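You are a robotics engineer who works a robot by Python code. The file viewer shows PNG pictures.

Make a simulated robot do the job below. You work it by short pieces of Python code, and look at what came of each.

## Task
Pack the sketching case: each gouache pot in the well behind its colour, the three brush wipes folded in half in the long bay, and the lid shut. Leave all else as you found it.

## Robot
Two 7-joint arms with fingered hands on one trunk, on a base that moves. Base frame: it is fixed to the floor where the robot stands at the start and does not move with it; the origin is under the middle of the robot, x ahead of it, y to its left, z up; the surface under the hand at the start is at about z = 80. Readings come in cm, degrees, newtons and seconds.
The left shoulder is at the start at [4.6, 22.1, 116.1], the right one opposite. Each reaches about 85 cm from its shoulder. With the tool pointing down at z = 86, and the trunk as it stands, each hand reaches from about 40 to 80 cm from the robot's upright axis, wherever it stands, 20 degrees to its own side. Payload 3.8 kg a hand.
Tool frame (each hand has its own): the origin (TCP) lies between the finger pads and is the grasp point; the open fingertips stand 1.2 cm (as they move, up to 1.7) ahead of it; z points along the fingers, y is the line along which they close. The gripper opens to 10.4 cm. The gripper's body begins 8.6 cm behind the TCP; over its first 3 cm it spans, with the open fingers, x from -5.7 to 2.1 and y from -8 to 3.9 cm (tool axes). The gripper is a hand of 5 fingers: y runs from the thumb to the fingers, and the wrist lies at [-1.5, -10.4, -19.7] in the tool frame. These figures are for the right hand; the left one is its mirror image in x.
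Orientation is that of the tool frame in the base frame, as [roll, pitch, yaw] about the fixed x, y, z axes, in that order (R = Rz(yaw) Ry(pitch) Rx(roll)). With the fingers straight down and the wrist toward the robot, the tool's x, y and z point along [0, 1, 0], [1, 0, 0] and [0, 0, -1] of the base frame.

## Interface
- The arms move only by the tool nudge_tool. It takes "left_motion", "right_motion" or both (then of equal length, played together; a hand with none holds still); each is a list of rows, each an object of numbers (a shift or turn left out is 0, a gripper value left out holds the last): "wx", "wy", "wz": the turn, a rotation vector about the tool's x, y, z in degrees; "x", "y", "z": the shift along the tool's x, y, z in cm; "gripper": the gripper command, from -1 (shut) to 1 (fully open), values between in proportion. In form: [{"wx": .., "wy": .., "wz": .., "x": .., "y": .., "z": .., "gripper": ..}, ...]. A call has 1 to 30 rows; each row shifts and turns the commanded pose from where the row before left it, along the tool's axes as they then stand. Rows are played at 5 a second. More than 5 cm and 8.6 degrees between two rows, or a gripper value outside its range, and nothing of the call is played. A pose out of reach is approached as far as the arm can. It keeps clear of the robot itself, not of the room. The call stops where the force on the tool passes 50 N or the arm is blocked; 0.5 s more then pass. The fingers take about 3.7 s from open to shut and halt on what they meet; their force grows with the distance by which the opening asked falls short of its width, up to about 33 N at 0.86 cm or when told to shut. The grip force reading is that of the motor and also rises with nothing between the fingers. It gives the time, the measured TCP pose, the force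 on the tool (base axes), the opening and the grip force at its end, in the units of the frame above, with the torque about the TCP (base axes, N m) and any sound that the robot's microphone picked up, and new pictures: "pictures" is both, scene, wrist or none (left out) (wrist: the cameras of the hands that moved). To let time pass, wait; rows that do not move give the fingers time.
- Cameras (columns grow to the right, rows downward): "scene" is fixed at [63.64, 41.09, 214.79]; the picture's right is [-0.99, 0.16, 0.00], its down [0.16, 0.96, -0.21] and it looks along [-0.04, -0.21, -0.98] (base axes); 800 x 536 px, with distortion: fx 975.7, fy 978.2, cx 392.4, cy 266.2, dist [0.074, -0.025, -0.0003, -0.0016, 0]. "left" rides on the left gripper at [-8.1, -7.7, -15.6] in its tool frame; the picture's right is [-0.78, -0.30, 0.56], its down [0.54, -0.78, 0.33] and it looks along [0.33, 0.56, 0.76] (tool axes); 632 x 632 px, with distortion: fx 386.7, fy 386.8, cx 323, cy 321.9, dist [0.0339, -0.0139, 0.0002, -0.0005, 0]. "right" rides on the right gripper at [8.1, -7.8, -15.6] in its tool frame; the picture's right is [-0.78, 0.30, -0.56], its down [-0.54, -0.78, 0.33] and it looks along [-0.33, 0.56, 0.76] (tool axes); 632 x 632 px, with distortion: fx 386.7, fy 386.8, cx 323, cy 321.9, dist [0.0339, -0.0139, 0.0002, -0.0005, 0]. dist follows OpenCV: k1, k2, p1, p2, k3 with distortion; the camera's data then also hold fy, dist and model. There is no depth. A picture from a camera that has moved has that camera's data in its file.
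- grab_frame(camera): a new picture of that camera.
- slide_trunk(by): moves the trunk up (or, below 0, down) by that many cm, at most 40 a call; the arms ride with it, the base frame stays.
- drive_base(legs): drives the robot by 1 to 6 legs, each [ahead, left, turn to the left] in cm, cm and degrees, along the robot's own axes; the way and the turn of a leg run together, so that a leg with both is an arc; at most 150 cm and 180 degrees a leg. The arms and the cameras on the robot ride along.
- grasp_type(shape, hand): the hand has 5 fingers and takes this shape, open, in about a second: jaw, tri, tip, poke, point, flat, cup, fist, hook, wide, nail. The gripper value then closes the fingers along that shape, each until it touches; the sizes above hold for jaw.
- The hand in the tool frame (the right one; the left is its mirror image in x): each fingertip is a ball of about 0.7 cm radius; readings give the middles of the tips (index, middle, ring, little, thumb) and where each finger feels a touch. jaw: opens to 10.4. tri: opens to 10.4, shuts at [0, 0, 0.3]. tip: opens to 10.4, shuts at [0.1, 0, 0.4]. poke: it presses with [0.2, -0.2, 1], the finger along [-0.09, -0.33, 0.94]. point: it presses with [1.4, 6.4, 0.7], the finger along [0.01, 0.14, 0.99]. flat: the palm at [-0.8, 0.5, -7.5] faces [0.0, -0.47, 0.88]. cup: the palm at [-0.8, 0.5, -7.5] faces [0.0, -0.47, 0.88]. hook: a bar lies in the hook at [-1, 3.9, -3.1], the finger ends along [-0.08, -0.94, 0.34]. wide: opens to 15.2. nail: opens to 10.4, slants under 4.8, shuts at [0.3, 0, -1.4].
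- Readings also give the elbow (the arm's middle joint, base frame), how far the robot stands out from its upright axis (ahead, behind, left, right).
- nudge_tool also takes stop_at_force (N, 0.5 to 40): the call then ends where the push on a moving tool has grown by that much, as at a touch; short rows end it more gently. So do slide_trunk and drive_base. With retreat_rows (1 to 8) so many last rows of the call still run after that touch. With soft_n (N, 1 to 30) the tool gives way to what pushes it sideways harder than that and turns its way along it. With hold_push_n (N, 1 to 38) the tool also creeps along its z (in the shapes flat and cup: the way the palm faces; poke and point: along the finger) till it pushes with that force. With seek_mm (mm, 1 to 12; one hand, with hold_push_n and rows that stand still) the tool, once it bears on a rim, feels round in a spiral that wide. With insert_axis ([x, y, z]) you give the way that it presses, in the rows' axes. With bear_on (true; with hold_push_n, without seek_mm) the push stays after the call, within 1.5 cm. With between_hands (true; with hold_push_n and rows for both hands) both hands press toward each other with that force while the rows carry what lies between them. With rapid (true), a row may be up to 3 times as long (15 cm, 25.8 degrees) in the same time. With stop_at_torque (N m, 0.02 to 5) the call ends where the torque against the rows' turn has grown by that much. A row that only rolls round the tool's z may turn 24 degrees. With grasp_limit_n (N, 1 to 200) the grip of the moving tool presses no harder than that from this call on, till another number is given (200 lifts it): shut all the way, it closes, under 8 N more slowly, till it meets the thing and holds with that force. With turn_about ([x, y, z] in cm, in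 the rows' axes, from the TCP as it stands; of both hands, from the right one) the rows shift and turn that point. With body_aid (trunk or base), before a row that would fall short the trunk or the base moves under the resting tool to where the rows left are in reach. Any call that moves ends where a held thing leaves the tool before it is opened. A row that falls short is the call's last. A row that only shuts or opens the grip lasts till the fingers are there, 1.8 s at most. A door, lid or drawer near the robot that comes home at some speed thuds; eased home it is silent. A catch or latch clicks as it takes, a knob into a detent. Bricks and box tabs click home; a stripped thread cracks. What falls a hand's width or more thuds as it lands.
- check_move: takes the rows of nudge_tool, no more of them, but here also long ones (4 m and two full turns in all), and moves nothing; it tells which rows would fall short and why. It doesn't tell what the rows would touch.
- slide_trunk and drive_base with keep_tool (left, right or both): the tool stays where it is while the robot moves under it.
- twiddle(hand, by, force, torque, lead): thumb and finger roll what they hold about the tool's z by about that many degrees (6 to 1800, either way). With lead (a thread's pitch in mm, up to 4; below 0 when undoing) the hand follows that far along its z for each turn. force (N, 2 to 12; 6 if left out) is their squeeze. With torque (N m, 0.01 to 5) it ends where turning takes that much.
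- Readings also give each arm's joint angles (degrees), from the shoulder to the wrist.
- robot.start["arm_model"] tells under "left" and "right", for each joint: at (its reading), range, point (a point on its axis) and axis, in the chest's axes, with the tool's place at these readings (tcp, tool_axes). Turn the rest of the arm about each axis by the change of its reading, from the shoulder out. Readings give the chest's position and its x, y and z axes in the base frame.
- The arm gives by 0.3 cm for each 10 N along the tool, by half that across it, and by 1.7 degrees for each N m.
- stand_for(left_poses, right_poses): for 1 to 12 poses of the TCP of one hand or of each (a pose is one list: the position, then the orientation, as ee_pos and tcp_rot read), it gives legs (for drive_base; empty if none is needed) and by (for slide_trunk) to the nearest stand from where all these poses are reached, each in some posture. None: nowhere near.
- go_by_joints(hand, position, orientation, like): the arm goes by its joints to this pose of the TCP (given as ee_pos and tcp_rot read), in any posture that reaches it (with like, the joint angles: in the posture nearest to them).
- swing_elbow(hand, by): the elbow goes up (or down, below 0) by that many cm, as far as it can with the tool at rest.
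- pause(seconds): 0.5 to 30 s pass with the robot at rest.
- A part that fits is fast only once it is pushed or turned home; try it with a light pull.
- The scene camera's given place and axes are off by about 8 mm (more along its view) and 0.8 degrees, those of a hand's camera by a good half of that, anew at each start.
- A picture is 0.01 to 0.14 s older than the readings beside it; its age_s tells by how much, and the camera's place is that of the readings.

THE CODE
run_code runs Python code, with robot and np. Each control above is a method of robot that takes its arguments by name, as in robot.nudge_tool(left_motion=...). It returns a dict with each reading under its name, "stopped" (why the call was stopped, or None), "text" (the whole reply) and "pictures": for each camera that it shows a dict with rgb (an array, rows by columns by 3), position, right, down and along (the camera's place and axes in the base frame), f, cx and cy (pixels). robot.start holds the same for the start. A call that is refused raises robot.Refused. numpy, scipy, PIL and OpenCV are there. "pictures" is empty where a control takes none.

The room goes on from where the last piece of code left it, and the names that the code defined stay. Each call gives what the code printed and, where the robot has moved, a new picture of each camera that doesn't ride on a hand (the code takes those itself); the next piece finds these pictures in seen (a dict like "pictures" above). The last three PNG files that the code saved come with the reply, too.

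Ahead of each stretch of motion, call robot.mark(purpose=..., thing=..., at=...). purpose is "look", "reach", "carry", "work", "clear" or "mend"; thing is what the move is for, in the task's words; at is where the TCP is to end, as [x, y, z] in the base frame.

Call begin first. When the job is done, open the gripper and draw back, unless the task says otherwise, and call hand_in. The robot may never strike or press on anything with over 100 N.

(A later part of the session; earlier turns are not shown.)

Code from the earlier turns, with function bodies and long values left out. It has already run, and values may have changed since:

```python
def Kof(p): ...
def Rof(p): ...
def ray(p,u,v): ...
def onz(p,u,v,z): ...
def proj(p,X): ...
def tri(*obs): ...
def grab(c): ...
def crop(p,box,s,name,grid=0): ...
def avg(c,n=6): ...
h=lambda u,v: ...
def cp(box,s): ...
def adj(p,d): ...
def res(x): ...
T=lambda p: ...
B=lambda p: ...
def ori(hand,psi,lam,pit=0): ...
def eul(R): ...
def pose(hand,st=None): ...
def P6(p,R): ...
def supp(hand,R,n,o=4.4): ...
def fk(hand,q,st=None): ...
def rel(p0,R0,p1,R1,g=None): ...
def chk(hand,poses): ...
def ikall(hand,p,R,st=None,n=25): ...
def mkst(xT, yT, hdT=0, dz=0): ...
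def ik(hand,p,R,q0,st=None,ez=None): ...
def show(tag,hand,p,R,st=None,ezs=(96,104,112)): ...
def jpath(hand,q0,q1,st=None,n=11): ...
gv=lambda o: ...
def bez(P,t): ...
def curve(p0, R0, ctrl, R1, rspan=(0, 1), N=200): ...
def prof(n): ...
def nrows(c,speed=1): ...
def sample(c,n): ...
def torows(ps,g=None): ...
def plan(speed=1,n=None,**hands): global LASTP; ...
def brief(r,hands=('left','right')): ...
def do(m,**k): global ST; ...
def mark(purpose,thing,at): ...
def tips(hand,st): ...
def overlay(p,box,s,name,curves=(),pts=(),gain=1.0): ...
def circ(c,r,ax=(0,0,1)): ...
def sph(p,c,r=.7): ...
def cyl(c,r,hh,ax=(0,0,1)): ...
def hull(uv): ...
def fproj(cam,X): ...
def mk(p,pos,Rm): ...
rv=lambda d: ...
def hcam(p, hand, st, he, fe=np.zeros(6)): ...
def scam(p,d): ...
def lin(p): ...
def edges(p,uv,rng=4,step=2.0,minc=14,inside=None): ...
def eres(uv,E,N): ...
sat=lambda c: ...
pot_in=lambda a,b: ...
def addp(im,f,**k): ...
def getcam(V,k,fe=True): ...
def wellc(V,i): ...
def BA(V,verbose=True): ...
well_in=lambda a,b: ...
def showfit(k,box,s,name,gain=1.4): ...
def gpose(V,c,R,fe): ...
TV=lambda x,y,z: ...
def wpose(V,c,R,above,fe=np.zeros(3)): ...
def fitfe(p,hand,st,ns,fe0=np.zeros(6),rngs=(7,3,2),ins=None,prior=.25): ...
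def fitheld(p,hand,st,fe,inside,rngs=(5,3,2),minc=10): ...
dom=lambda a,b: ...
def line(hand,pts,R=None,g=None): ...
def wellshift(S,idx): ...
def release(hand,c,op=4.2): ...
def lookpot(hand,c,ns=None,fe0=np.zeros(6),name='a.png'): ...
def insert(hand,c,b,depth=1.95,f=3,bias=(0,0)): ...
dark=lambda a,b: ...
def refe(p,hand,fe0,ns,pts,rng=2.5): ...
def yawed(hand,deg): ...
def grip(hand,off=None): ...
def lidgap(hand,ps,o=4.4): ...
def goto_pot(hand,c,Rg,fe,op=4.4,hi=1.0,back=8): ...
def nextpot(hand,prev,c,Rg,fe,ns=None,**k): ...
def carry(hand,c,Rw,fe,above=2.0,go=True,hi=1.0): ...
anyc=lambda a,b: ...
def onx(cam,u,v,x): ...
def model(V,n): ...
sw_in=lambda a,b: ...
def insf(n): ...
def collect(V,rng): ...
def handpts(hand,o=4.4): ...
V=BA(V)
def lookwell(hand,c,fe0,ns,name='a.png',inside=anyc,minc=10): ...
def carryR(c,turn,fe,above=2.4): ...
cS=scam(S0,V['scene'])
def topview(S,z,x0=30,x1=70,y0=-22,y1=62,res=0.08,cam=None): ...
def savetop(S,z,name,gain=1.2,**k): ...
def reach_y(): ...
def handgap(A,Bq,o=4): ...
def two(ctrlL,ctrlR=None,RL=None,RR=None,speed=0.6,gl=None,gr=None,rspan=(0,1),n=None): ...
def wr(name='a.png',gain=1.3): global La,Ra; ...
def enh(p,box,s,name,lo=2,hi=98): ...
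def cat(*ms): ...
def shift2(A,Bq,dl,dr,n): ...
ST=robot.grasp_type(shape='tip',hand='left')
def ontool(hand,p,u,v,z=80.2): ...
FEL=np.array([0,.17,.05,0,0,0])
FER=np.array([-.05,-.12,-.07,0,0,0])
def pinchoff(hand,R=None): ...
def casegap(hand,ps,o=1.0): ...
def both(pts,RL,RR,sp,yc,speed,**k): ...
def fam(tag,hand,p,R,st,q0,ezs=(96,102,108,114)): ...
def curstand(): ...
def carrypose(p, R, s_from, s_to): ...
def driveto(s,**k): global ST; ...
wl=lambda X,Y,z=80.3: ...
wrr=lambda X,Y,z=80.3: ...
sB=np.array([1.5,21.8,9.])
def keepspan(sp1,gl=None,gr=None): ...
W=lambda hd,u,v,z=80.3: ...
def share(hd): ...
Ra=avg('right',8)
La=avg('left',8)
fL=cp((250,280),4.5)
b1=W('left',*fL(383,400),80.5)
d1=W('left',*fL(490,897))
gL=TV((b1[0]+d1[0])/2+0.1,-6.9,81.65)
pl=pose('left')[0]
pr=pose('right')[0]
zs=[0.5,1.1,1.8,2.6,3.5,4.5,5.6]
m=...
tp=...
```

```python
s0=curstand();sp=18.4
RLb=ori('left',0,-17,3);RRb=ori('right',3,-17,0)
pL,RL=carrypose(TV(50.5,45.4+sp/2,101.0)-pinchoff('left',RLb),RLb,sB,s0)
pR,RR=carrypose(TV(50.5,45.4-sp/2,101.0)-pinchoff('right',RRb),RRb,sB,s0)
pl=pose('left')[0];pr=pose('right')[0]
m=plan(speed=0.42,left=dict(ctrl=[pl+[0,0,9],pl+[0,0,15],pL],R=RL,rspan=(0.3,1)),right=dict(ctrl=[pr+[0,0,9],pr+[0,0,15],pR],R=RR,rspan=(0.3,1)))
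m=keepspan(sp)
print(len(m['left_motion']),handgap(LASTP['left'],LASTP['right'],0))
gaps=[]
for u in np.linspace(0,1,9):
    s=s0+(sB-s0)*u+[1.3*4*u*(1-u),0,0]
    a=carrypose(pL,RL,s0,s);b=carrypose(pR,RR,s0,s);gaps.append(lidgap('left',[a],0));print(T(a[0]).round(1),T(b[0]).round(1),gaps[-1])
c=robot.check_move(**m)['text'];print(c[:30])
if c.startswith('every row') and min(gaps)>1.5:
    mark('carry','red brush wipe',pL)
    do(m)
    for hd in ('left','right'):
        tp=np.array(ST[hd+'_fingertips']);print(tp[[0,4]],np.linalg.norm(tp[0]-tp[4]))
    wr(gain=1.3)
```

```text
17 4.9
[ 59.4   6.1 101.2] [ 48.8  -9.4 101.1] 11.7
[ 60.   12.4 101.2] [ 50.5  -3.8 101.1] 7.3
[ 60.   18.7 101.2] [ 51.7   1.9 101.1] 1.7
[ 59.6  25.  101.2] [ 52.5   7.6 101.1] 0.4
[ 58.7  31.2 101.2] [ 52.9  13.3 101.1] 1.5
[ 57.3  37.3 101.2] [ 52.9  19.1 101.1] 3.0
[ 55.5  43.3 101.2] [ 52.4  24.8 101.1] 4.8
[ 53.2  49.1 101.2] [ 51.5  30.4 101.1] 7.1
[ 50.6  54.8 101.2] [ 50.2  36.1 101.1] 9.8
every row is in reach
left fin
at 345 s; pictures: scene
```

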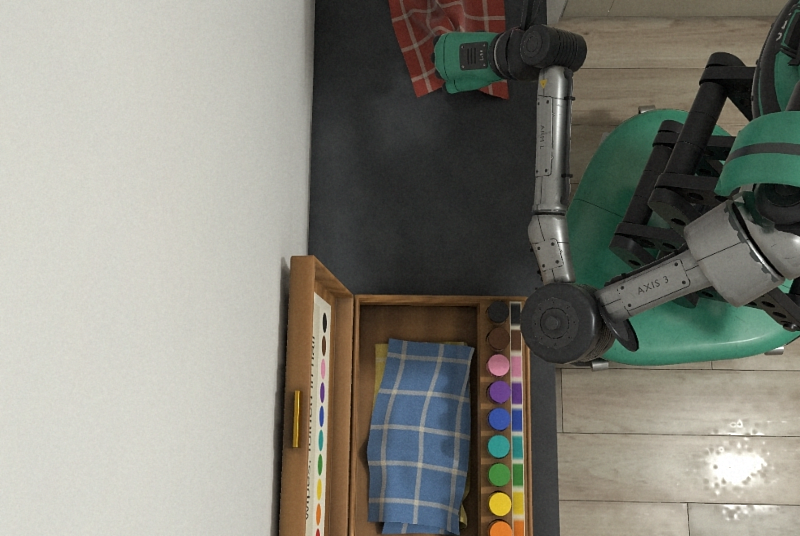

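```python
pL,RL=carrypose(TV(50.5,39+sp/2,101.0)-pinchoff('left',RLb),RLb,sB,s0)
pR,RR=carrypose(TV(50.5,39-sp/2,101.0)-pinchoff('right',RRb),RRb,sB,s0)
m=plan(speed=0.42,left=dict(ctrl=[pl+[0,0,9],pl+[0,0,15],pL],R=RL,rspan=(0.3,1)),right=dict(ctrl=[pr+[0,0,9],pr+[0,0,15],pR],R=RR,rspan=(0.3,1)))
m=keepspan(sp)
print(len(m['left_motion']),handgap(LASTP['left'],LASTP['right'],0))
gaps=[]
for u in np.linspace(0,1,9):
    s=s0+(sB-s0)*u+[1.3*4*u*(1-u),0,0]
    a=carrypose(pL,RL,s0,s);b=carrypose(pR,RR,s0,s);gaps.append(lidgap('left',[a],0))
print(gaps)
c=robot.check_move(**m)['text'];print(c[:30])
if c.startswith('every row') and min(gaps)>2:
    mark('carry','red brush wipe',pL)
    do(m)
    for hd in ('left','right'):
        tp=np.array(ST[hd+'_fingertips']);print(tp[[0,4]],np.linalg.norm(tp[0]-tp[4]))
    wr(gain=1.3)
```

```text
16 4.9
[18.0, 13.2, 8.1, 3.6, 3.4, 4.3, 5.8, 7.6, 9.8]
every row is in reach
left fin
t 348.7 stopped: None base [1.24, 5.38, -34.0] chest [1.22, 4.76, 116.86] out [57.0, 36.0, 55.0, 43.0]
  left T [ 55.97   0.69 101.13] rot [176.7, 17.1, 46.2] F [0.2, 0.1, 0.0] open 0.95 grip 6.8 elbT [ 36.  41. 108.] q [ 58.  62. -41. 114.  69. -68.  40.]
  right T [ 45.25 -14.64 101.18] rot [180.0, -17.2, 49.8] F [1.1, 0.0, 0.3] open 1.4 grip 6.7 elbT [ 12. -40. 112.] q [  84.   34.  -72.  116. -131.   86.  -91.]
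  > left joints allow a turn about the tool's z of: [180.0, -150.0]
  > right joints allow a turn about the tool's z of: [290.0, -60.0]
[[-0.16  0.75  0.3 ]
 [-0.09 -0.91  0.2 ]] 1.6644819013735175
[[ 0.09  1.03  0.21]
 [ 0.08 -0.36  0.11]] 1.3936283579204323
at 349 s; pictures: scene, a.png
```

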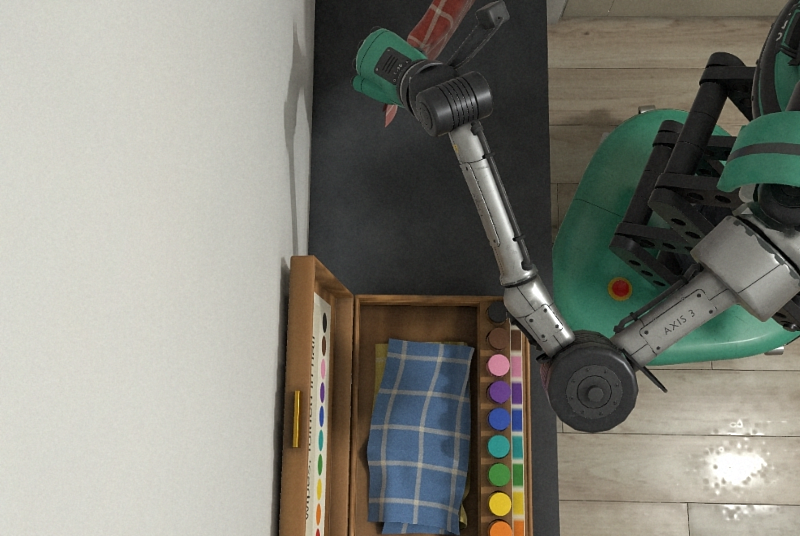

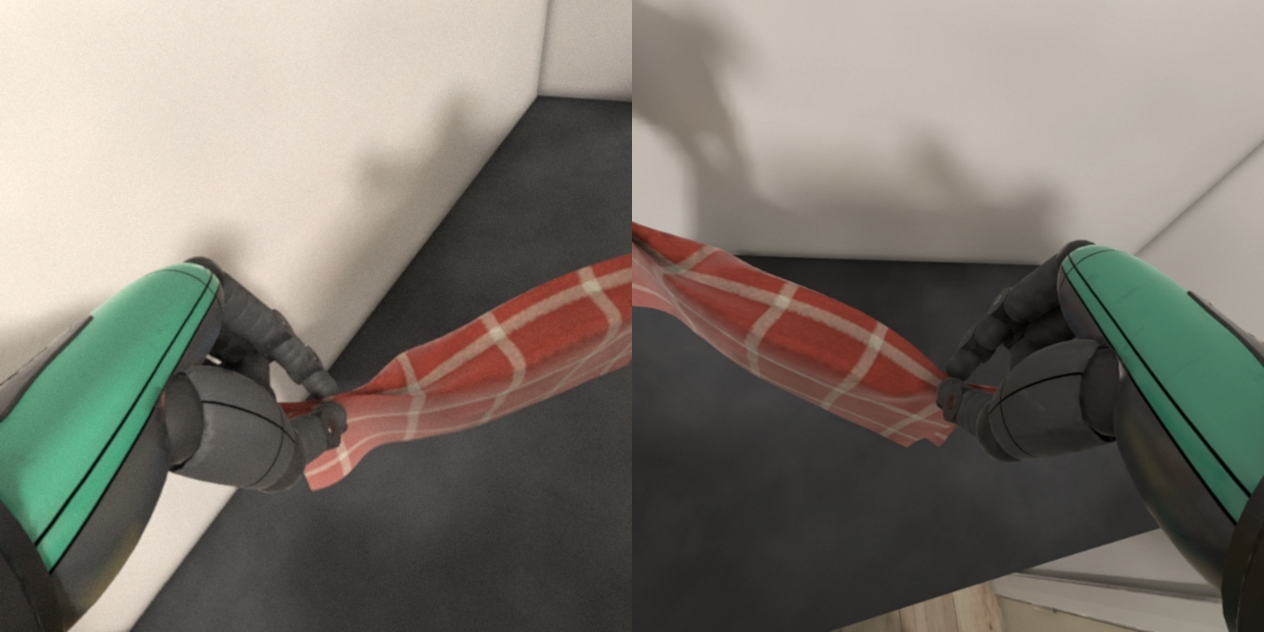

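```python
mark('carry','red brush wipe',TV(50.5,48.2,101))
driveto(sB)
for hd in ('left','right'):
    tp=np.array(ST[hd+'_fingertips']);print(tp[[0,4]],np.linalg.norm(tp[0]-tp[4]))
wr(gain=1.2)
```

```text
t 351.4 stopped: None base [4.59, 21.62, -0.3] chest [5.25, 21.25, 116.86] out [57.0, 36.0, 55.0, 42.0]
  left T [ 50.24  49.04 101.11] rot [176.6, 17.1, 79.8] F [0.1, 0.1, 0.1] open 0.95 grip 6.4 elbT [ 11.  71. 108.] q [ 58.  62. -41. 114.  69. -68.  40.]
  right T [ 49.9   30.31 101.14] rot [179.9, -16.9, 83.3] F [0.6, 0.5, -0.4] open 1.4 grip 7.4 elbT [ 36.  -9. 112.] q [  84.   34.  -72.  116. -131.   86.  -92.]
stand [ 0.91 22.08  9.33]
[[-0.16  0.75  0.3 ]
 [-0.01 -0.93  0.24]] 1.6877499814842245
[[ 0.09  1.03  0.21]
 [ 0.08 -0.36  0.11]] 1.3936283579204323
at 352 s; pictures: scene, a.png
```

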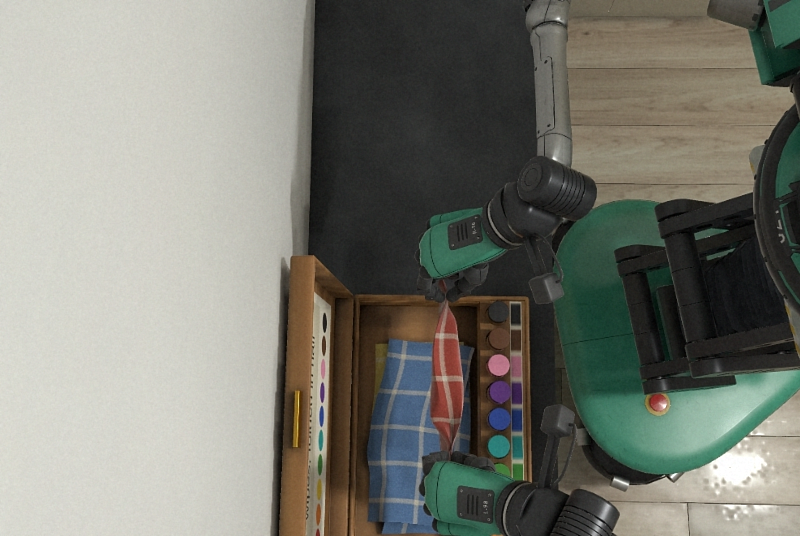

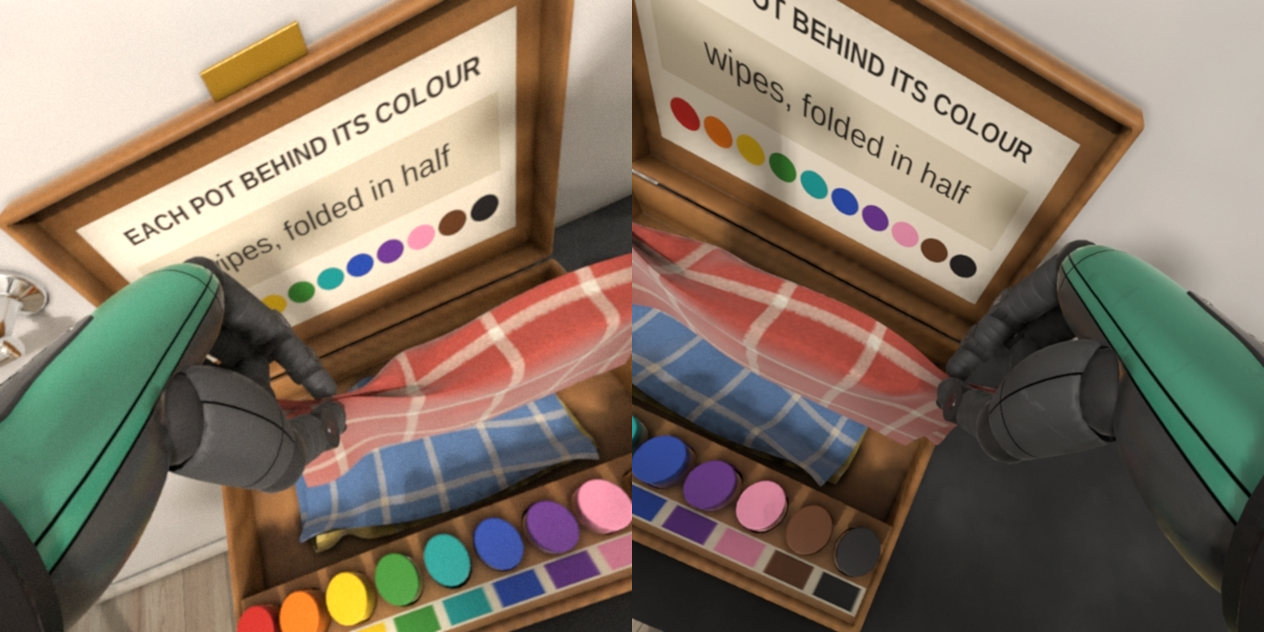

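```python
tabviews=[(La,dict(ST))]
RL=ori('left',0,-15,4);RR=ori('right',3,-15,0)
m=both([(53,44.5,101.3),(57.0,45.4,100),(58.9,45.4,95.9)],RL,RR,18.5,45.4,0.38)
print(len(m['left_motion']),handgap(LASTP['left'],LASTP['right'],0),lidgap('left',LASTP['left'],0),lidgap('right',LASTP['right'],0))
c=robot.check_move(**m)['text'];print(c[:30])
if c.startswith('every row'):
    mark('carry','red brush wipe',LASTP['left'][-1][0])
    do(m)
    wr(gain=1.2)
```

```text
10 4.7 0.7 0.8
every row is in reach
left fin
t 354.2 stopped: None base [4.59, 21.61, -0.3] chest [5.25, 21.17, 116.87] out [67.0, 36.0, 51.0, 36.0]
  left T [58.98 54.66 96.18] rot [175.8, 15.1, 79.2] F [0.2, 0.2, -0.2] open 0.95 grip 6.9 elbT [ 16.  68. 106.] q [ 61.  50. -44.  89.  68. -62.  21.]
  right T [58.61 35.84 96.05] rot [-179.9, -15.1, 83.4] F [0.1, 0.3, -0.5] open 1.4 grip 7.3 elbT [ 38.  -2. 111.] q [  84.   20.  -77.   89. -134.   75. -100.]
  > left joints allow a turn about the tool's z of: [80.0, -130.0]
  > right joints allow a turn about the tool's z of: [90.0, -50.0]
at 355 s; pictures: scene, a.png
```

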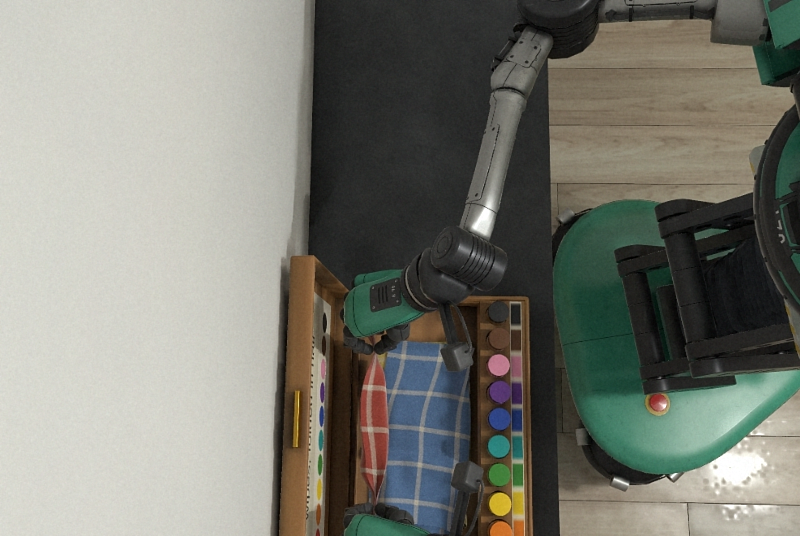

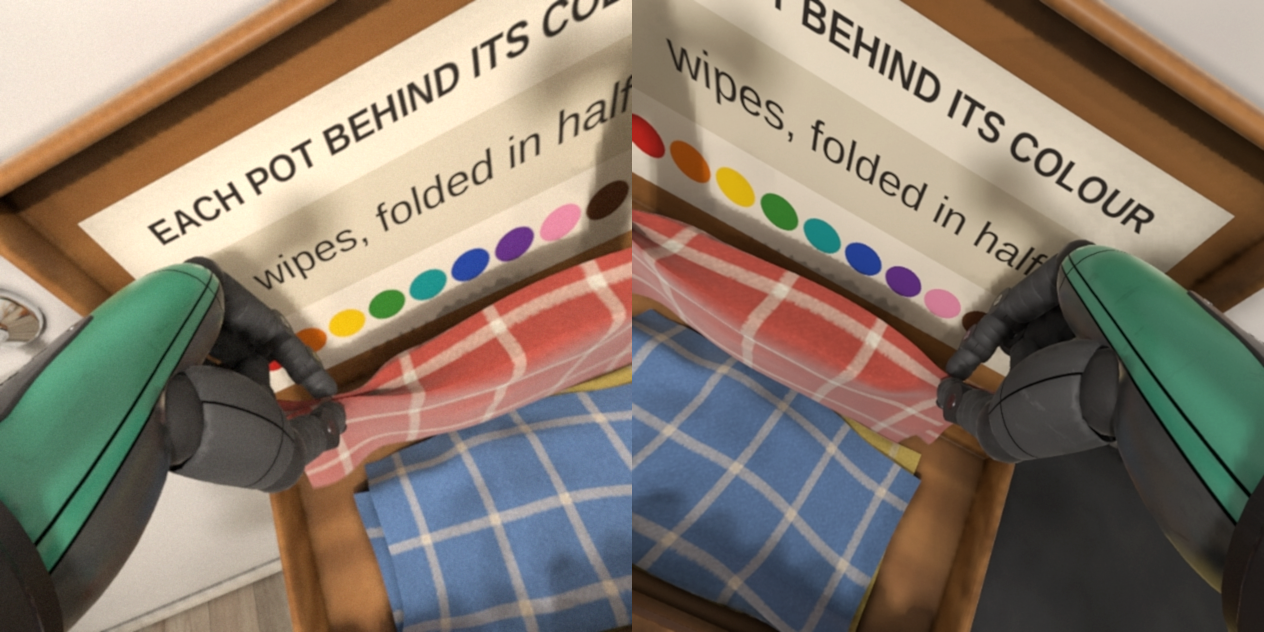

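```python
RL=ori('left',0,-14,-16);RR=ori('right',3,-14,-18)
m=both([(57.4,45.2,93.2),(50.9,45.2,90.0),(49.4,45.2,84.0)],RL,RR,18.7,45.2,0.3)
print(len(m['left_motion']),handgap(LASTP['left'],LASTP['right'],2),casegap('left',LASTP['left'],2),casegap('right',LASTP['right'],2),lidgap('left',LASTP['left'][1:],0),lidgap('right',LASTP['right'][1:],0))
c=robot.check_move(**m)['text'];print(c[:30])
if c.startswith('every row'):
    mark('carry','red brush wipe',LASTP['left'][-1][0])
    do(m,stop_at_force=8)
    wr(gain=1.2)
```

```text
14 3.9 1.1 0.8 0.8 0.9
every row is in reach
left fin
t 361.5 stopped: None base [4.59, 21.61, -0.3] chest [5.26, 21.17, 116.84] out [60.0, 36.0, 53.0, 36.0]
  left T [49.51 54.78 84.14] rot [-163.4, 13.5, 84.5] F [0.2, 0.4, 0.0] open 0.95 grip 6.9 elbT [ 13.  69. 105.] q [ 53.  55. -49.  92.  71. -69.  25.]
  right T [49.1  35.81 84.2 ] rot [-161.9, -13.5, 78.9] F [0.7, -0.6, -0.3] open 1.4 grip 6.8 elbT [ 36.  -2. 105.] q [  73.   20.  -80.   92. -129.   76.  -95.]
  > left joints allow a turn about the tool's z of: [90.0, -130.0]
  > right joints allow a turn about the tool's z of: [90.0, -50.0]
at 361 s; pictures: scene, a.png
```

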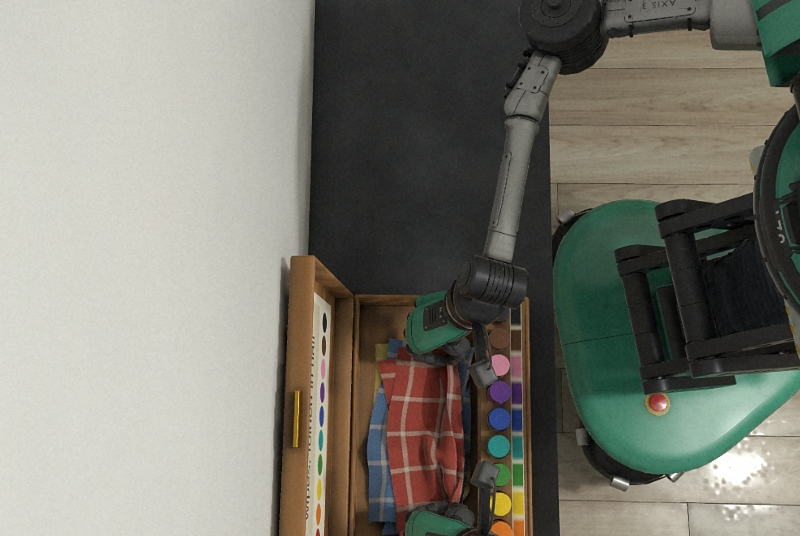

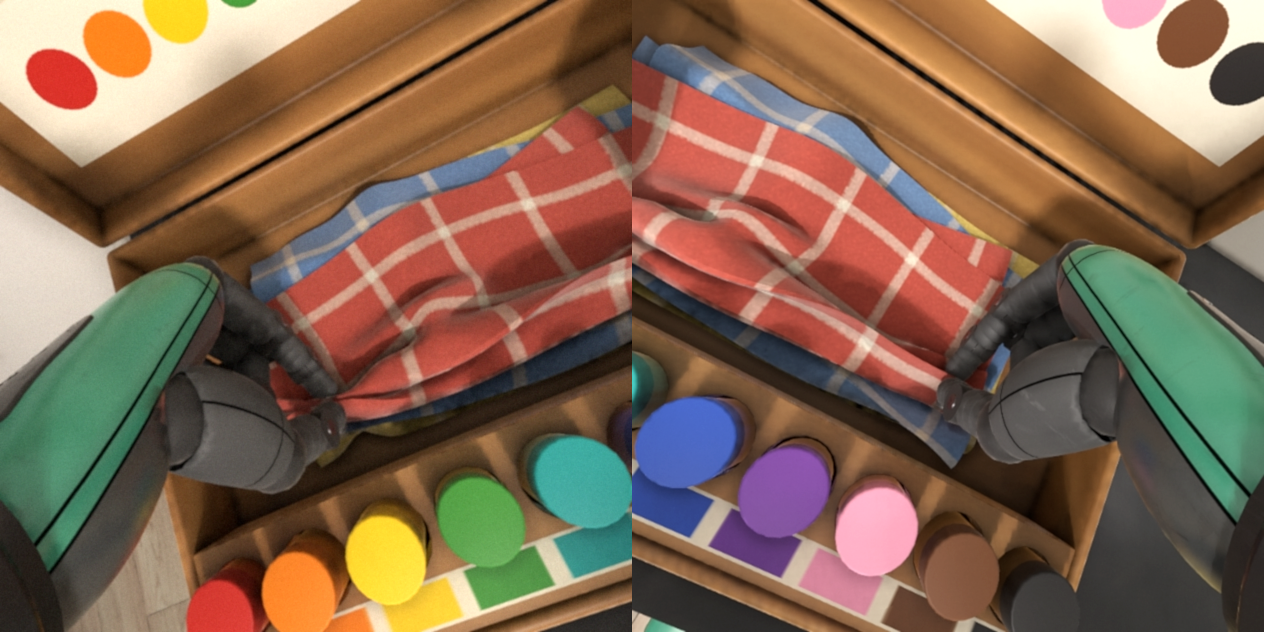

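```python
pl=pose('left')[0];pr=pose('right')[0]
mark('clear','red brush wipe',pl+[0,0,7])
do({'left_motion':[{'gripper':gv(2.6)}],'right_motion':[{'gripper':gv(2.6)}]})
m={**line('left',[pl+TV(0.05*z,0,z) for z in (1.2,3.6,6.5)]),**line('right',[pr+TV(0.05*z,0,z) for z in (1.2,3.6,6.5)])}
do(m)
wr(gain=1.2)
overlay(Ra,(0,80,400,460),3,'b.png',gain=1.3)
S=avg('scene',4)
savetop(S,83,'c.png',x0=36,x1=66,y0=25,y1=65,res=0.04,gain=1.3)
```

```text
t 362.8 stopped: None base [4.59, 21.61, -0.3] chest [5.26, 21.17, 116.84] out [60.0, 36.0, 53.0, 36.0]
  left T [49.52 54.78 84.16] rot [-163.4, 13.5, 84.6] F [0.3, 0.3, 0.1] open 2.67 grip 0.1 elbT [ 13.  69. 105.] q [ 53.  55. -49.  93.  71. -69.  25.]
  right T [49.12 35.81 84.21] rot [-161.9, -13.5, 78.9] F [0.3, -0.9, -0.3] open 2.5 grip 0.1 elbT [ 36.  -2. 105.] q [  73.   20.  -80.   92. -129.   76.  -95.]
  > left_mean force: [0.19, 0.31, 0.03]
  > right_mean force: [0.66, -0.75, -0.33]
  > left joints allow a turn about the tool's z of: [90.0, -130.0]
  > right joints allow a turn about the tool's z of: [90.0, -50.0]
t 363.9 stopped: None base [4.59, 21.61, -0.3] chest [5.24, 21.16, 116.84] out [60.0, 36.0, 53.0, 36.0]
  left T [49.83 54.71 90.75] rot [-163.5, 13.4, 84.5] F [0.3, 0.3, 0.2] open 2.7 grip 0.1 elbT [ 13.  69. 106.] q [ 58.  56. -46.  95.  73. -77.  26.]
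  right T [49.43 35.83 90.64] rot [-161.9, -13.5, 78.9] F [1.0, 0.0, -0.4] open 2.5 grip 0.1 elbT [ 37.  -2. 108.] q [  79.   20.  -77.   94. -124.   82.  -96.]
  > left joints allow a turn about the tool's z of: [100.0, -130.0]
  > right joints allow a turn about the tool's z of: [90.0, -60.0]
at 364 s; pictures: scene, a.png, b.png, c.png
```

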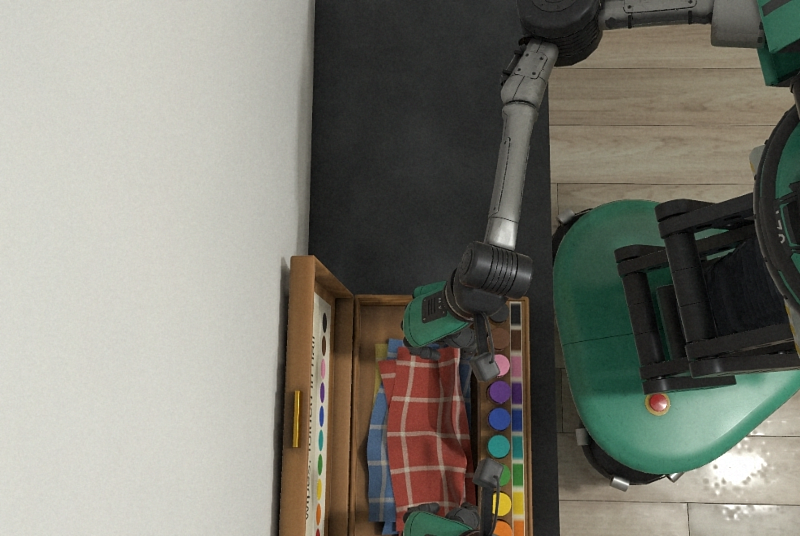

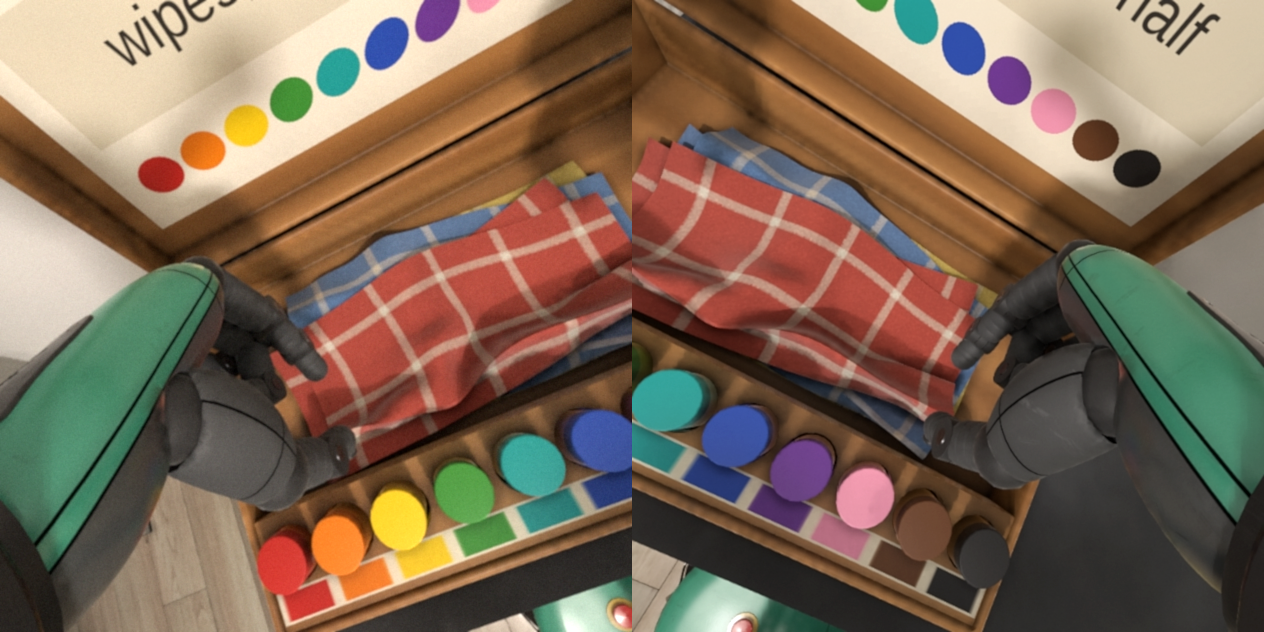

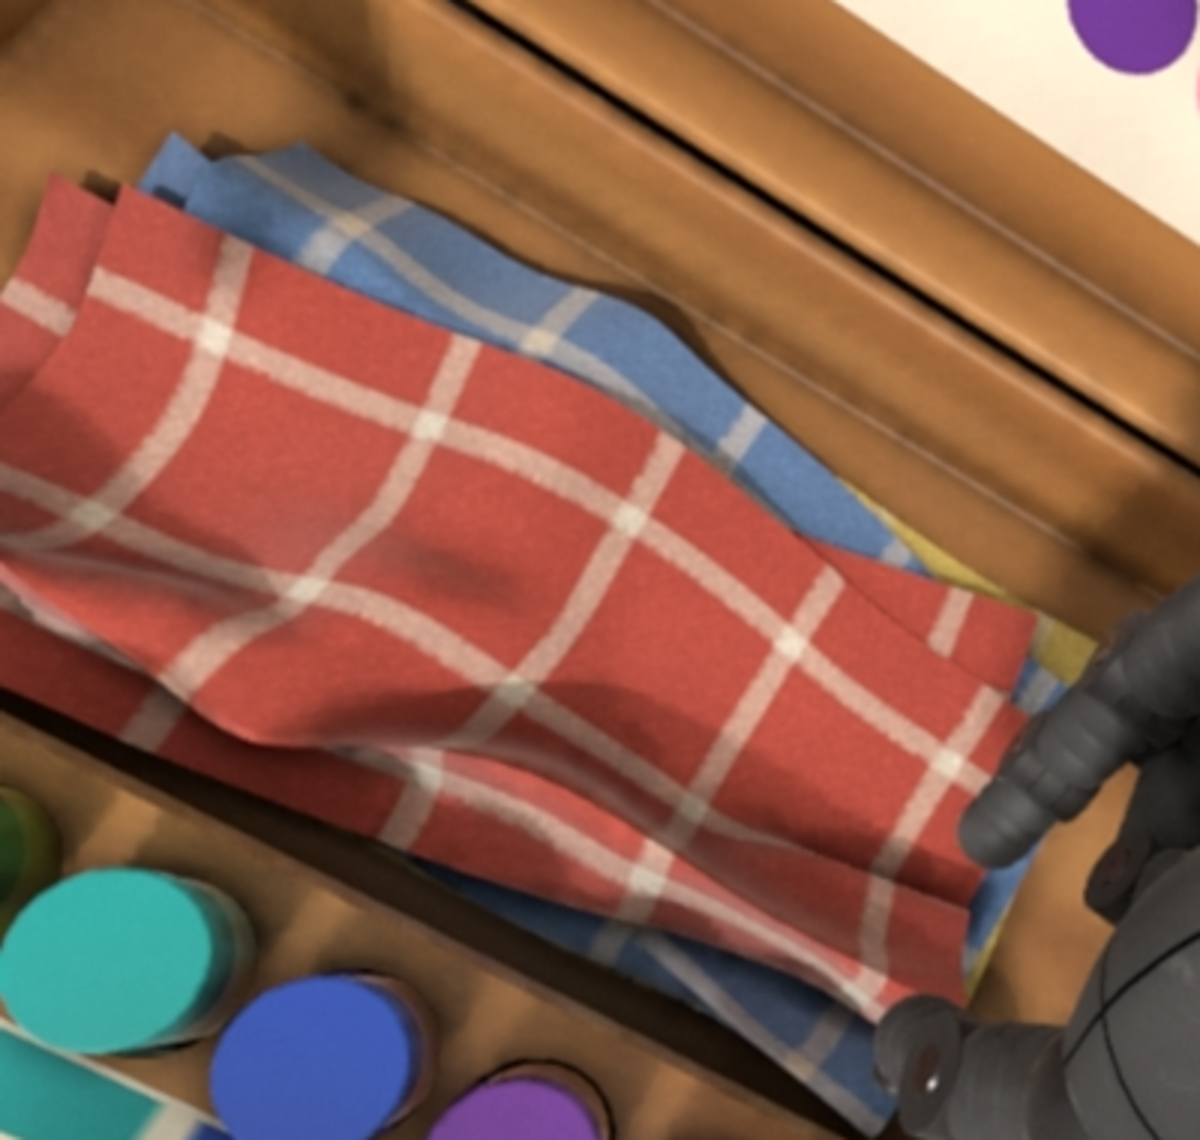

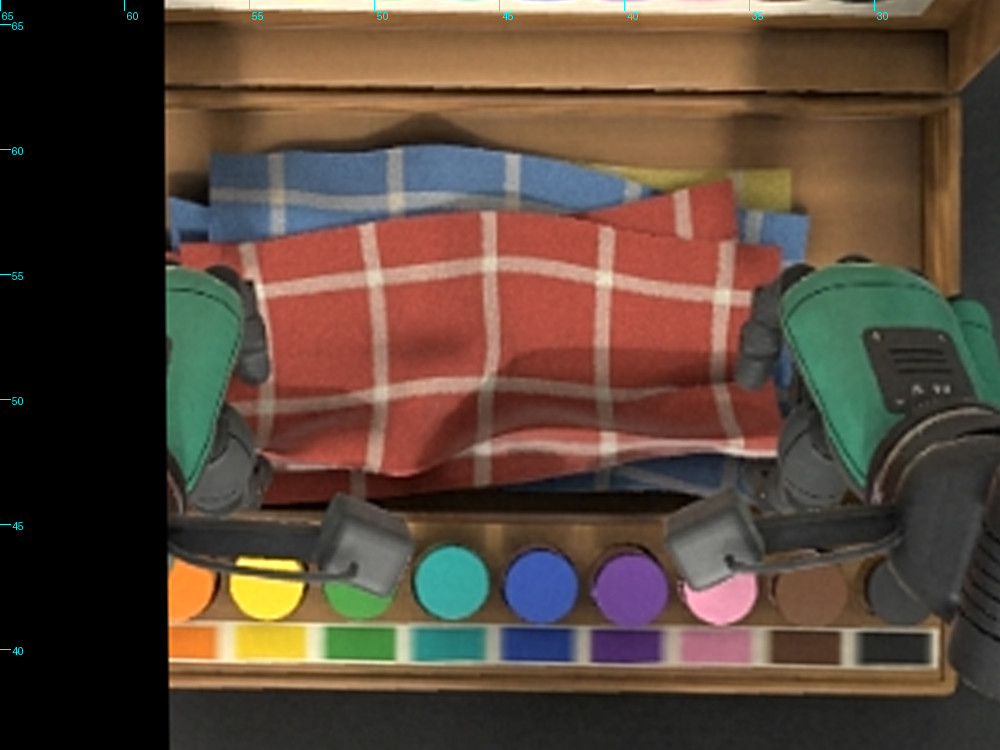

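```python
cL=hcam(La,'left',ST,V['left'],FEL);cR=hcam(Ra,'right',ST,V['right'],FER)
fR=cp((0,80),3)
for nm,a,b in [('C3',(497,370),(428,772)),('C4',(573,330),(645,882)),('B3',(469,325),(515,690)),('A3',(440,277),(628,520)),('B2',(415,363),(305,592)),('A2',(384,311),(428,425)),('A4',(506,253),(790,643)),('A5',(579,231),(948,764))]:
    try:
        r=tri([(cL,*a),(cR,*fR(*b))]);print(nm,r if not isinstance(r,tuple) else (T(r[0]).round(1),r[1]))
    except Exception as e: print(e);break
overlay(tabviews[0][0],(150,0,400,160),4,'d.png',gain=1.2)
overlay(S,(270,370,340,470),9,'c.png',gain=1.4)
```

```text
not enough values to unpack (expected 3, got 2)
at 364 s; pictures: d.png, c.png
```

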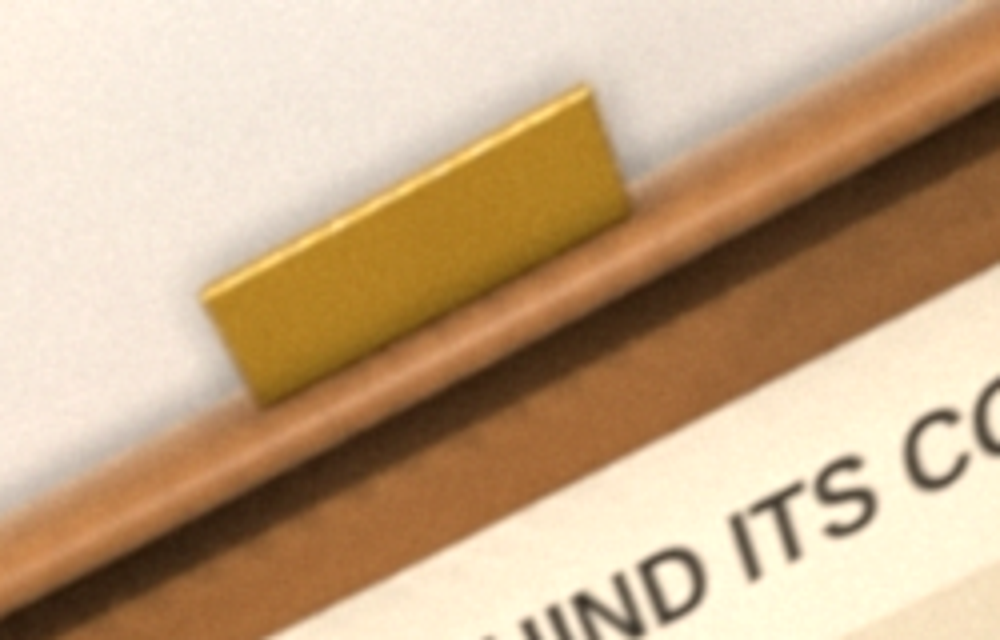

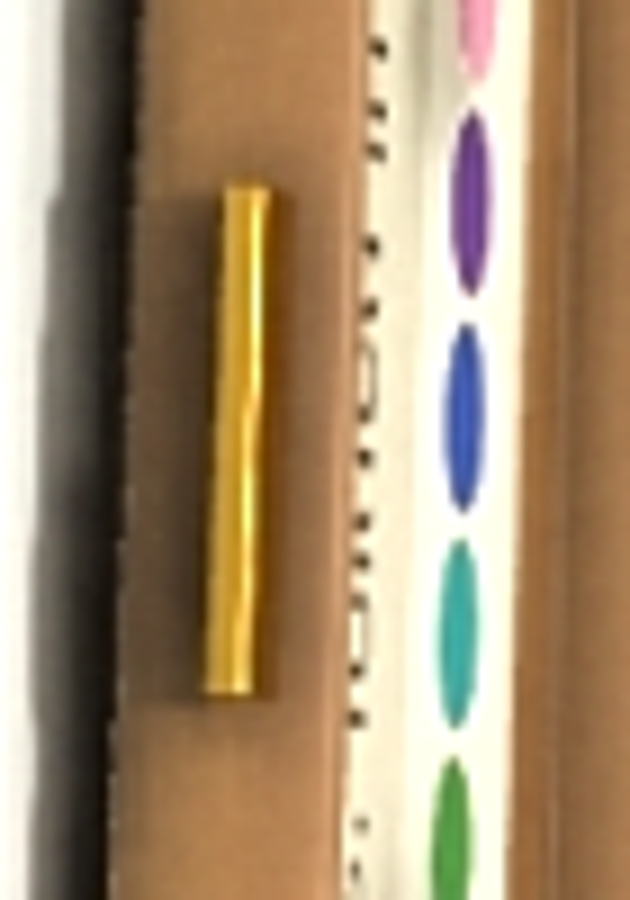

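```python
for nm,a,b in [('C3',(497,370),(428,772)),('C4',(573,330),(645,882)),('B3',(469,325),(515,690)),('A3',(440,277),(628,520)),('B2',(415,363),(305,592)),('A2',(384,311),(428,425)),('A4',(506,253),(790,643)),('A5',(579,231),(948,764))]:
    r=tri((cL,*a),(cR,*fR(*b)));print(nm,T(r[0]).round(1),r[1])
cT=hcam(tabviews[0][0],'left',tabviews[0][1],V['left'],FEL)
f1=cp((150,0),4);f2=cp((270,370),9)
for nm,a,b in [('tabL',(207,303),(252,692)),('tabR',(590,90),(270,187))]:
    r=tri((cT,*f1(*a)),(cS,*f2(*b)));print(nm,T(r[0]).round(2),r[1]);zt=r[0][2]
for b in [(225,187),(205,692)]: print('tab back',T(onz(cS,*f2(*b),zt)).round(2))
# where the left view's rays meet given x'
def onx(cam,u,v,x):
    o,d=ray(cam,u,v);o=T(o);d=T(d);return (o+d*(x-o[0])/d[0]).round(2)
for a in [(262,408),(630,215)]: print('rim front top edge',[onx(cT,*f1(*a),x) for x in (65,65.5)])
for b in [(365,187),(342,692),(135,187),(117,692)]: print('rim',[T(onz(cS,*f2(*b),z)).round(2) for z in (109,110)])
overlay(S,(280,240,380,330),9,'c.png',gain=1.4)
```

```text
C3 [48.  45.6 83.7] [0.03, 0.03]
C4 [48.1 40.8 83.9] [0.2, 0.2]
B3 [50.9 45.4 82.2] [0.49, 0.49]
A3 [55.4 45.4 81.8] [0.1, 0.1]
B2 [50.3 49.8 83. ] [0.22, 0.22]
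A2 [54.8 50.1 82.3] [0.06, 0.06]
A4 [54.8 40.7 81.6] [0.18, 0.18]
A5 [54.1 35.9 81.2] [0.12, 0.12]
tabL [ 66.58  48.07 110.36] [0.0, 0.0]
tabR [ 66.53  42.23 110.42] [0.01, 0.01]
tab back [ 67.06  42.23 110.42]
tab back [ 67.12  48.08 110.42]
rim front top edge [array([ 65.  ,  47.95, 109.51]), array([ 65.5 ,  48.  , 109.32])]
rim front top edge [array([ 65.  ,  42.46, 109.47]), array([ 65.5 ,  42.39, 109.28])]
rim [array([ 65.53,  42.1 , 109.  ]), array([ 65.44,  42.19, 110.  ])]
rim [array([ 65.65,  48.03, 109.  ]), array([ 65.56,  48.06, 110.  ])]
rim [array([ 68.29,  42.1 , 109.  ]), array([ 68.18,  42.19, 110.  ])]
rim [array([ 68.32,  48.03, 109.  ]), array([ 68.2 ,  48.07, 110.  ])]
at 364 s; pictures: c.png
```

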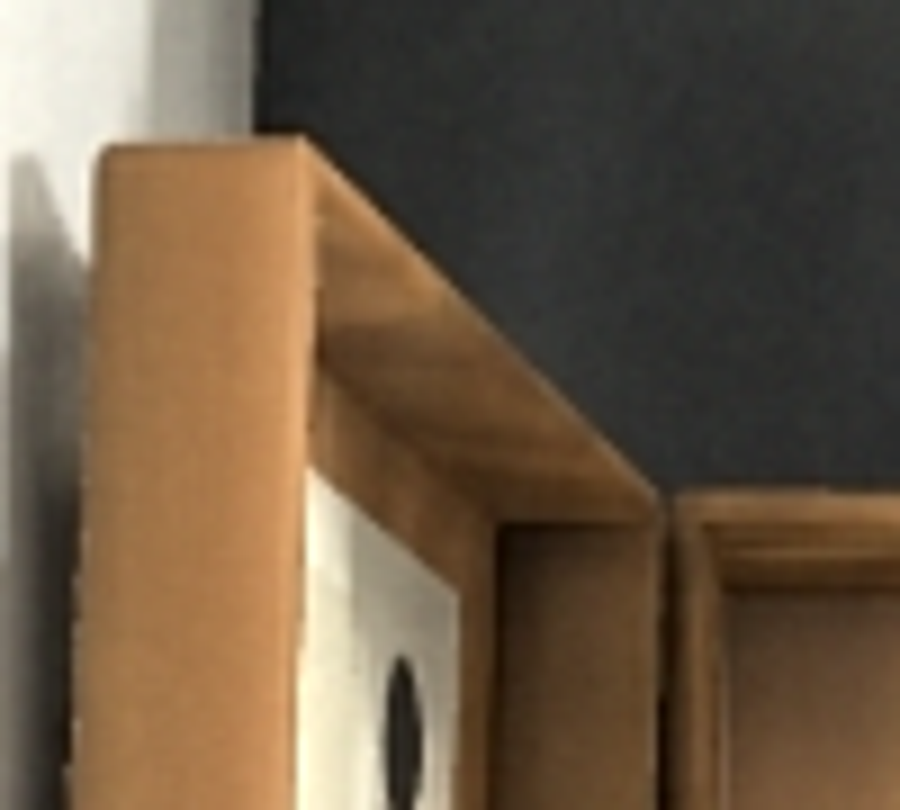

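```python
overlay(tabviews[0][0],(520,150,632,300),6,'d.png',gain=1.3)
HX,HZ=62.1,85.55;YT=45.15
def lidpt(a,r,t):
    # a: lid angle from upright, positive toward the robot; r along the lid, t through it (toward its outer face)
    a=np.radians(a);return np.array([HX-r*np.sin(a)+t*np.cos(a),YT,HZ+r*np.cos(a)+t*np.sin(a)])
print(lidpt(-8.4,23.8,0),lidpt(-8.4,25.25,0.85),lidpt(-8.4,25.25,1.4),lidpt(90,23.8,0),lidpt(90,25.25,0.85))
q=np.array(ST['left_joint angles'])
for a,p in [(-8.4,40),(5,18),(25,32),(45,47),(70,65),(90,80)]:
    P=B(lidpt(a,24.9,1.12));R=ori('left',0,0,p)
    q,e=ik('left',P,R,q);print(a,p,T(P).round(1),q.round(0),round(e,2),T(fk('left',q)[2][3]).round(0),T(fk('left',q)[2][5]).round(0))
print(ST['left_fingertips'])
```

```text
[ 65.58  45.15 109.09] [ 66.63  45.15 110.4 ] [ 67.17  45.15 110.32] [38.3  45.15 85.55] [36.85 45.15 86.4 ]
-8.4 40 [ 66.8  45.2 110. ] [ 64.  36. -45. 100.  18. -55.  43.] 0.0 [ 21.  63. 105.] [ 46.  47. 118.]
5 18 [ 61.   45.2 110.5] [ 73.  36. -43. 101.  40. -80.  35.] 0.0 [ 23.  63. 108.] [ 45.  47. 126.]
25 32 [ 52.6  45.2 108.6] [ 54.  53. -37. 130.  27. -71.  49.] 0.0 [ 14.  69. 105.] [ 33.  47. 120.]
45 47 [ 45.3  45.2 103.9] [  98.   78. -109.  144.  -14.  -56.   99.] 2.09 [  6.  73. 116.] [ 26.  47. 109.]
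70 65 [39.1 45.2 95.1] [  77.   74. -127.  140.  -71.  -80.  121.] 0.0 [  6.  73. 111.] [17. 47. 94.]
90 80 [37.2 45.2 86.7] [  61.   55. -128.  113.  -87. -103.  131.] 0.0 [ 12.  69. 104.] [16. 47. 80.]
[[-0.06, 1.89, 0.42], [0.86, -0.4, -4.74], [2.5, -0.7, -5.53], [3.73, -0.83, -6.21], [0.05, -2.18, 0.34]]
at 364 s; pictures: d.png
```

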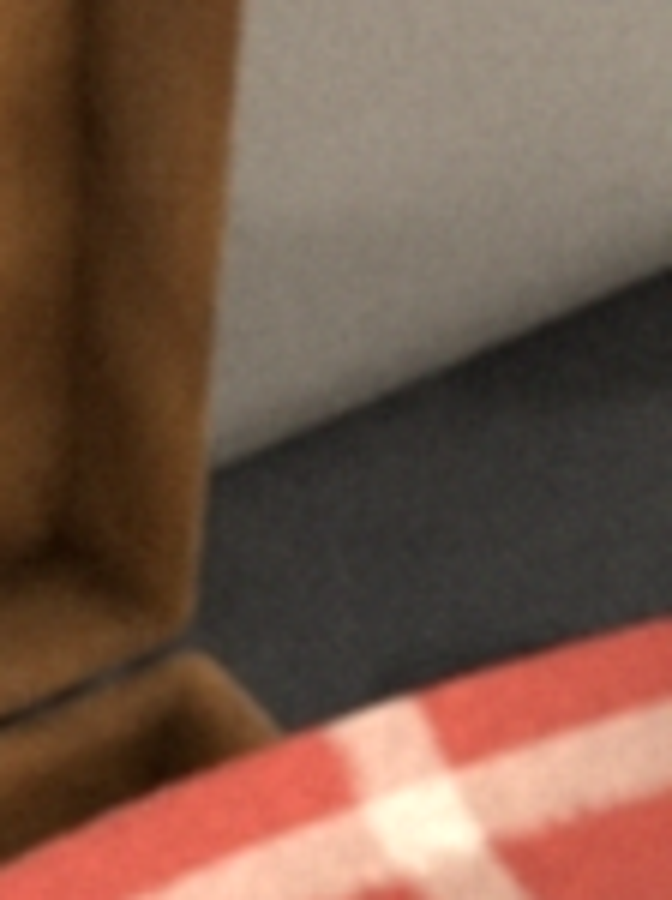

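```python
f3=cp((520,150),6)
print('wall foot',[T(onz(cT,*f3(*a),80.15)).round(2) for a in [(215,470),(670,265)]])
arc=[(-8.4,40),(5,18),(15,24),(25,32),(35,40),(45,47),(57,56),(70,65),(80,73),(90,80)]
def tryarc(hand,st,lam,tag,q0=None):
    q=np.array(ST[hand+'_joint angles']) if q0 is None else q0;print(tag)
    for a,p in arc:
        P=B(lidpt(a,24.9,1.12));R=ori(hand,0,lam,p)
        q,e=ik(hand,P,R,q,st)
        if a in(-8.4,5,45,70,90) or e>0.1: print('  ',a,q.round(0),round(e,2),T(fk(hand,q,st)[2][3]).round(0))
s0=curstand()
tryarc('right',ST,-30,'right here')
tryarc('left',mkst(s0[0]-13,s0[1],s0[2]),-5,'left back 13')
tryarc('left',mkst(s0[0],s0[1],s0[2],14),-5,'left up 14')
tryarc('left',ST,-30,'left lean -30')
```

```text
wall foot [array([69.09, 21.53, 80.15]), array([69.08, 12.95, 80.15])]
right here
   -8.4 [ 109.    9. -106.   79. -164.   52.  -59.] 0.0 [ 38.   3. 122.]
   5 [ 112.   11.  -98.   83. -133.   56.  -74.] 0.0 [ 37.   2. 124.]
   45 [ 122.   -4. -121.  115. -164.   91.  -32.] 0.0 [ 35.   9. 127.]
   70 [ 116.  -23. -133.  111. -164.  109.  -23.] 3.2 [ 32.  18. 123.]
   80 [ 111.  -23. -134.  110. -164.  111.  -26.] 7.22 [ 32.  18. 121.]
   90 [ 107.  -23. -137.  108. -164.  111.  -27.] 10.88 [ 33.  18. 119.]
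left back 13
   -8.4 [ 81.  18. -51.  57.  31. -34.  29.] 0.0 [ 15.  56. 110.]
   5 [ 87.  19. -49.  59.  46. -62.  22.] 0.0 [ 16.  57. 113.]
   45 [ 40.  48. -37. 121.   2. -45.  58.] 0.0 [ -1.  67. 100.]
   70 [  6.  43. -29. 121. -71. -28. 106.] 0.0 [-12.  64.  94.]
   90 [  13.   42.  -49.   97. -115.  -55.  147.] 0.0 [-10.  63.  93.]
left up 14
   -8.4 [ 43.  31. -37.  96.   8. -38.  41.] 0.0 [ 17.  61. 110.]
   5 [ 50.  34. -37. 103.  30. -66.  34.] 0.0 [ 18.  63. 113.]
   45 [-14.  36. -13. 133. -25. -25.  55.] 0.0 [ -7.  60. 107.]
   70 [ -14.   49.  -37.  113. -113.  -49.  141.] 0.0 [ -6.  65. 110.]
   90 [  -2.   35.  -49.   77. -134.  -76.  161.] 0.0 [ -2.  59. 105.]
left lean -30
   -8.4 [ 59.  40. -36.  90.  65. -32.  17.] 0.0 [ 19.  65. 104.]
   5 [ 67.  45. -38.  95.  70. -58.  32.] 0.0 [ 19.  66. 107.]
   45 [-11.  60.   7. 137.  44. -15.  37.] 0.0 [ -4.  69. 102.]
   70 [-32.  51.   2. 129.  28.  25.  24.] 0.0 [-11.  65. 100.]
   90 [-21.  42. -15. 104.  15.  55.  21.] 0.0 [-9. 62. 95.]
at 364 s; pictures: none, as the robot has not moved
```

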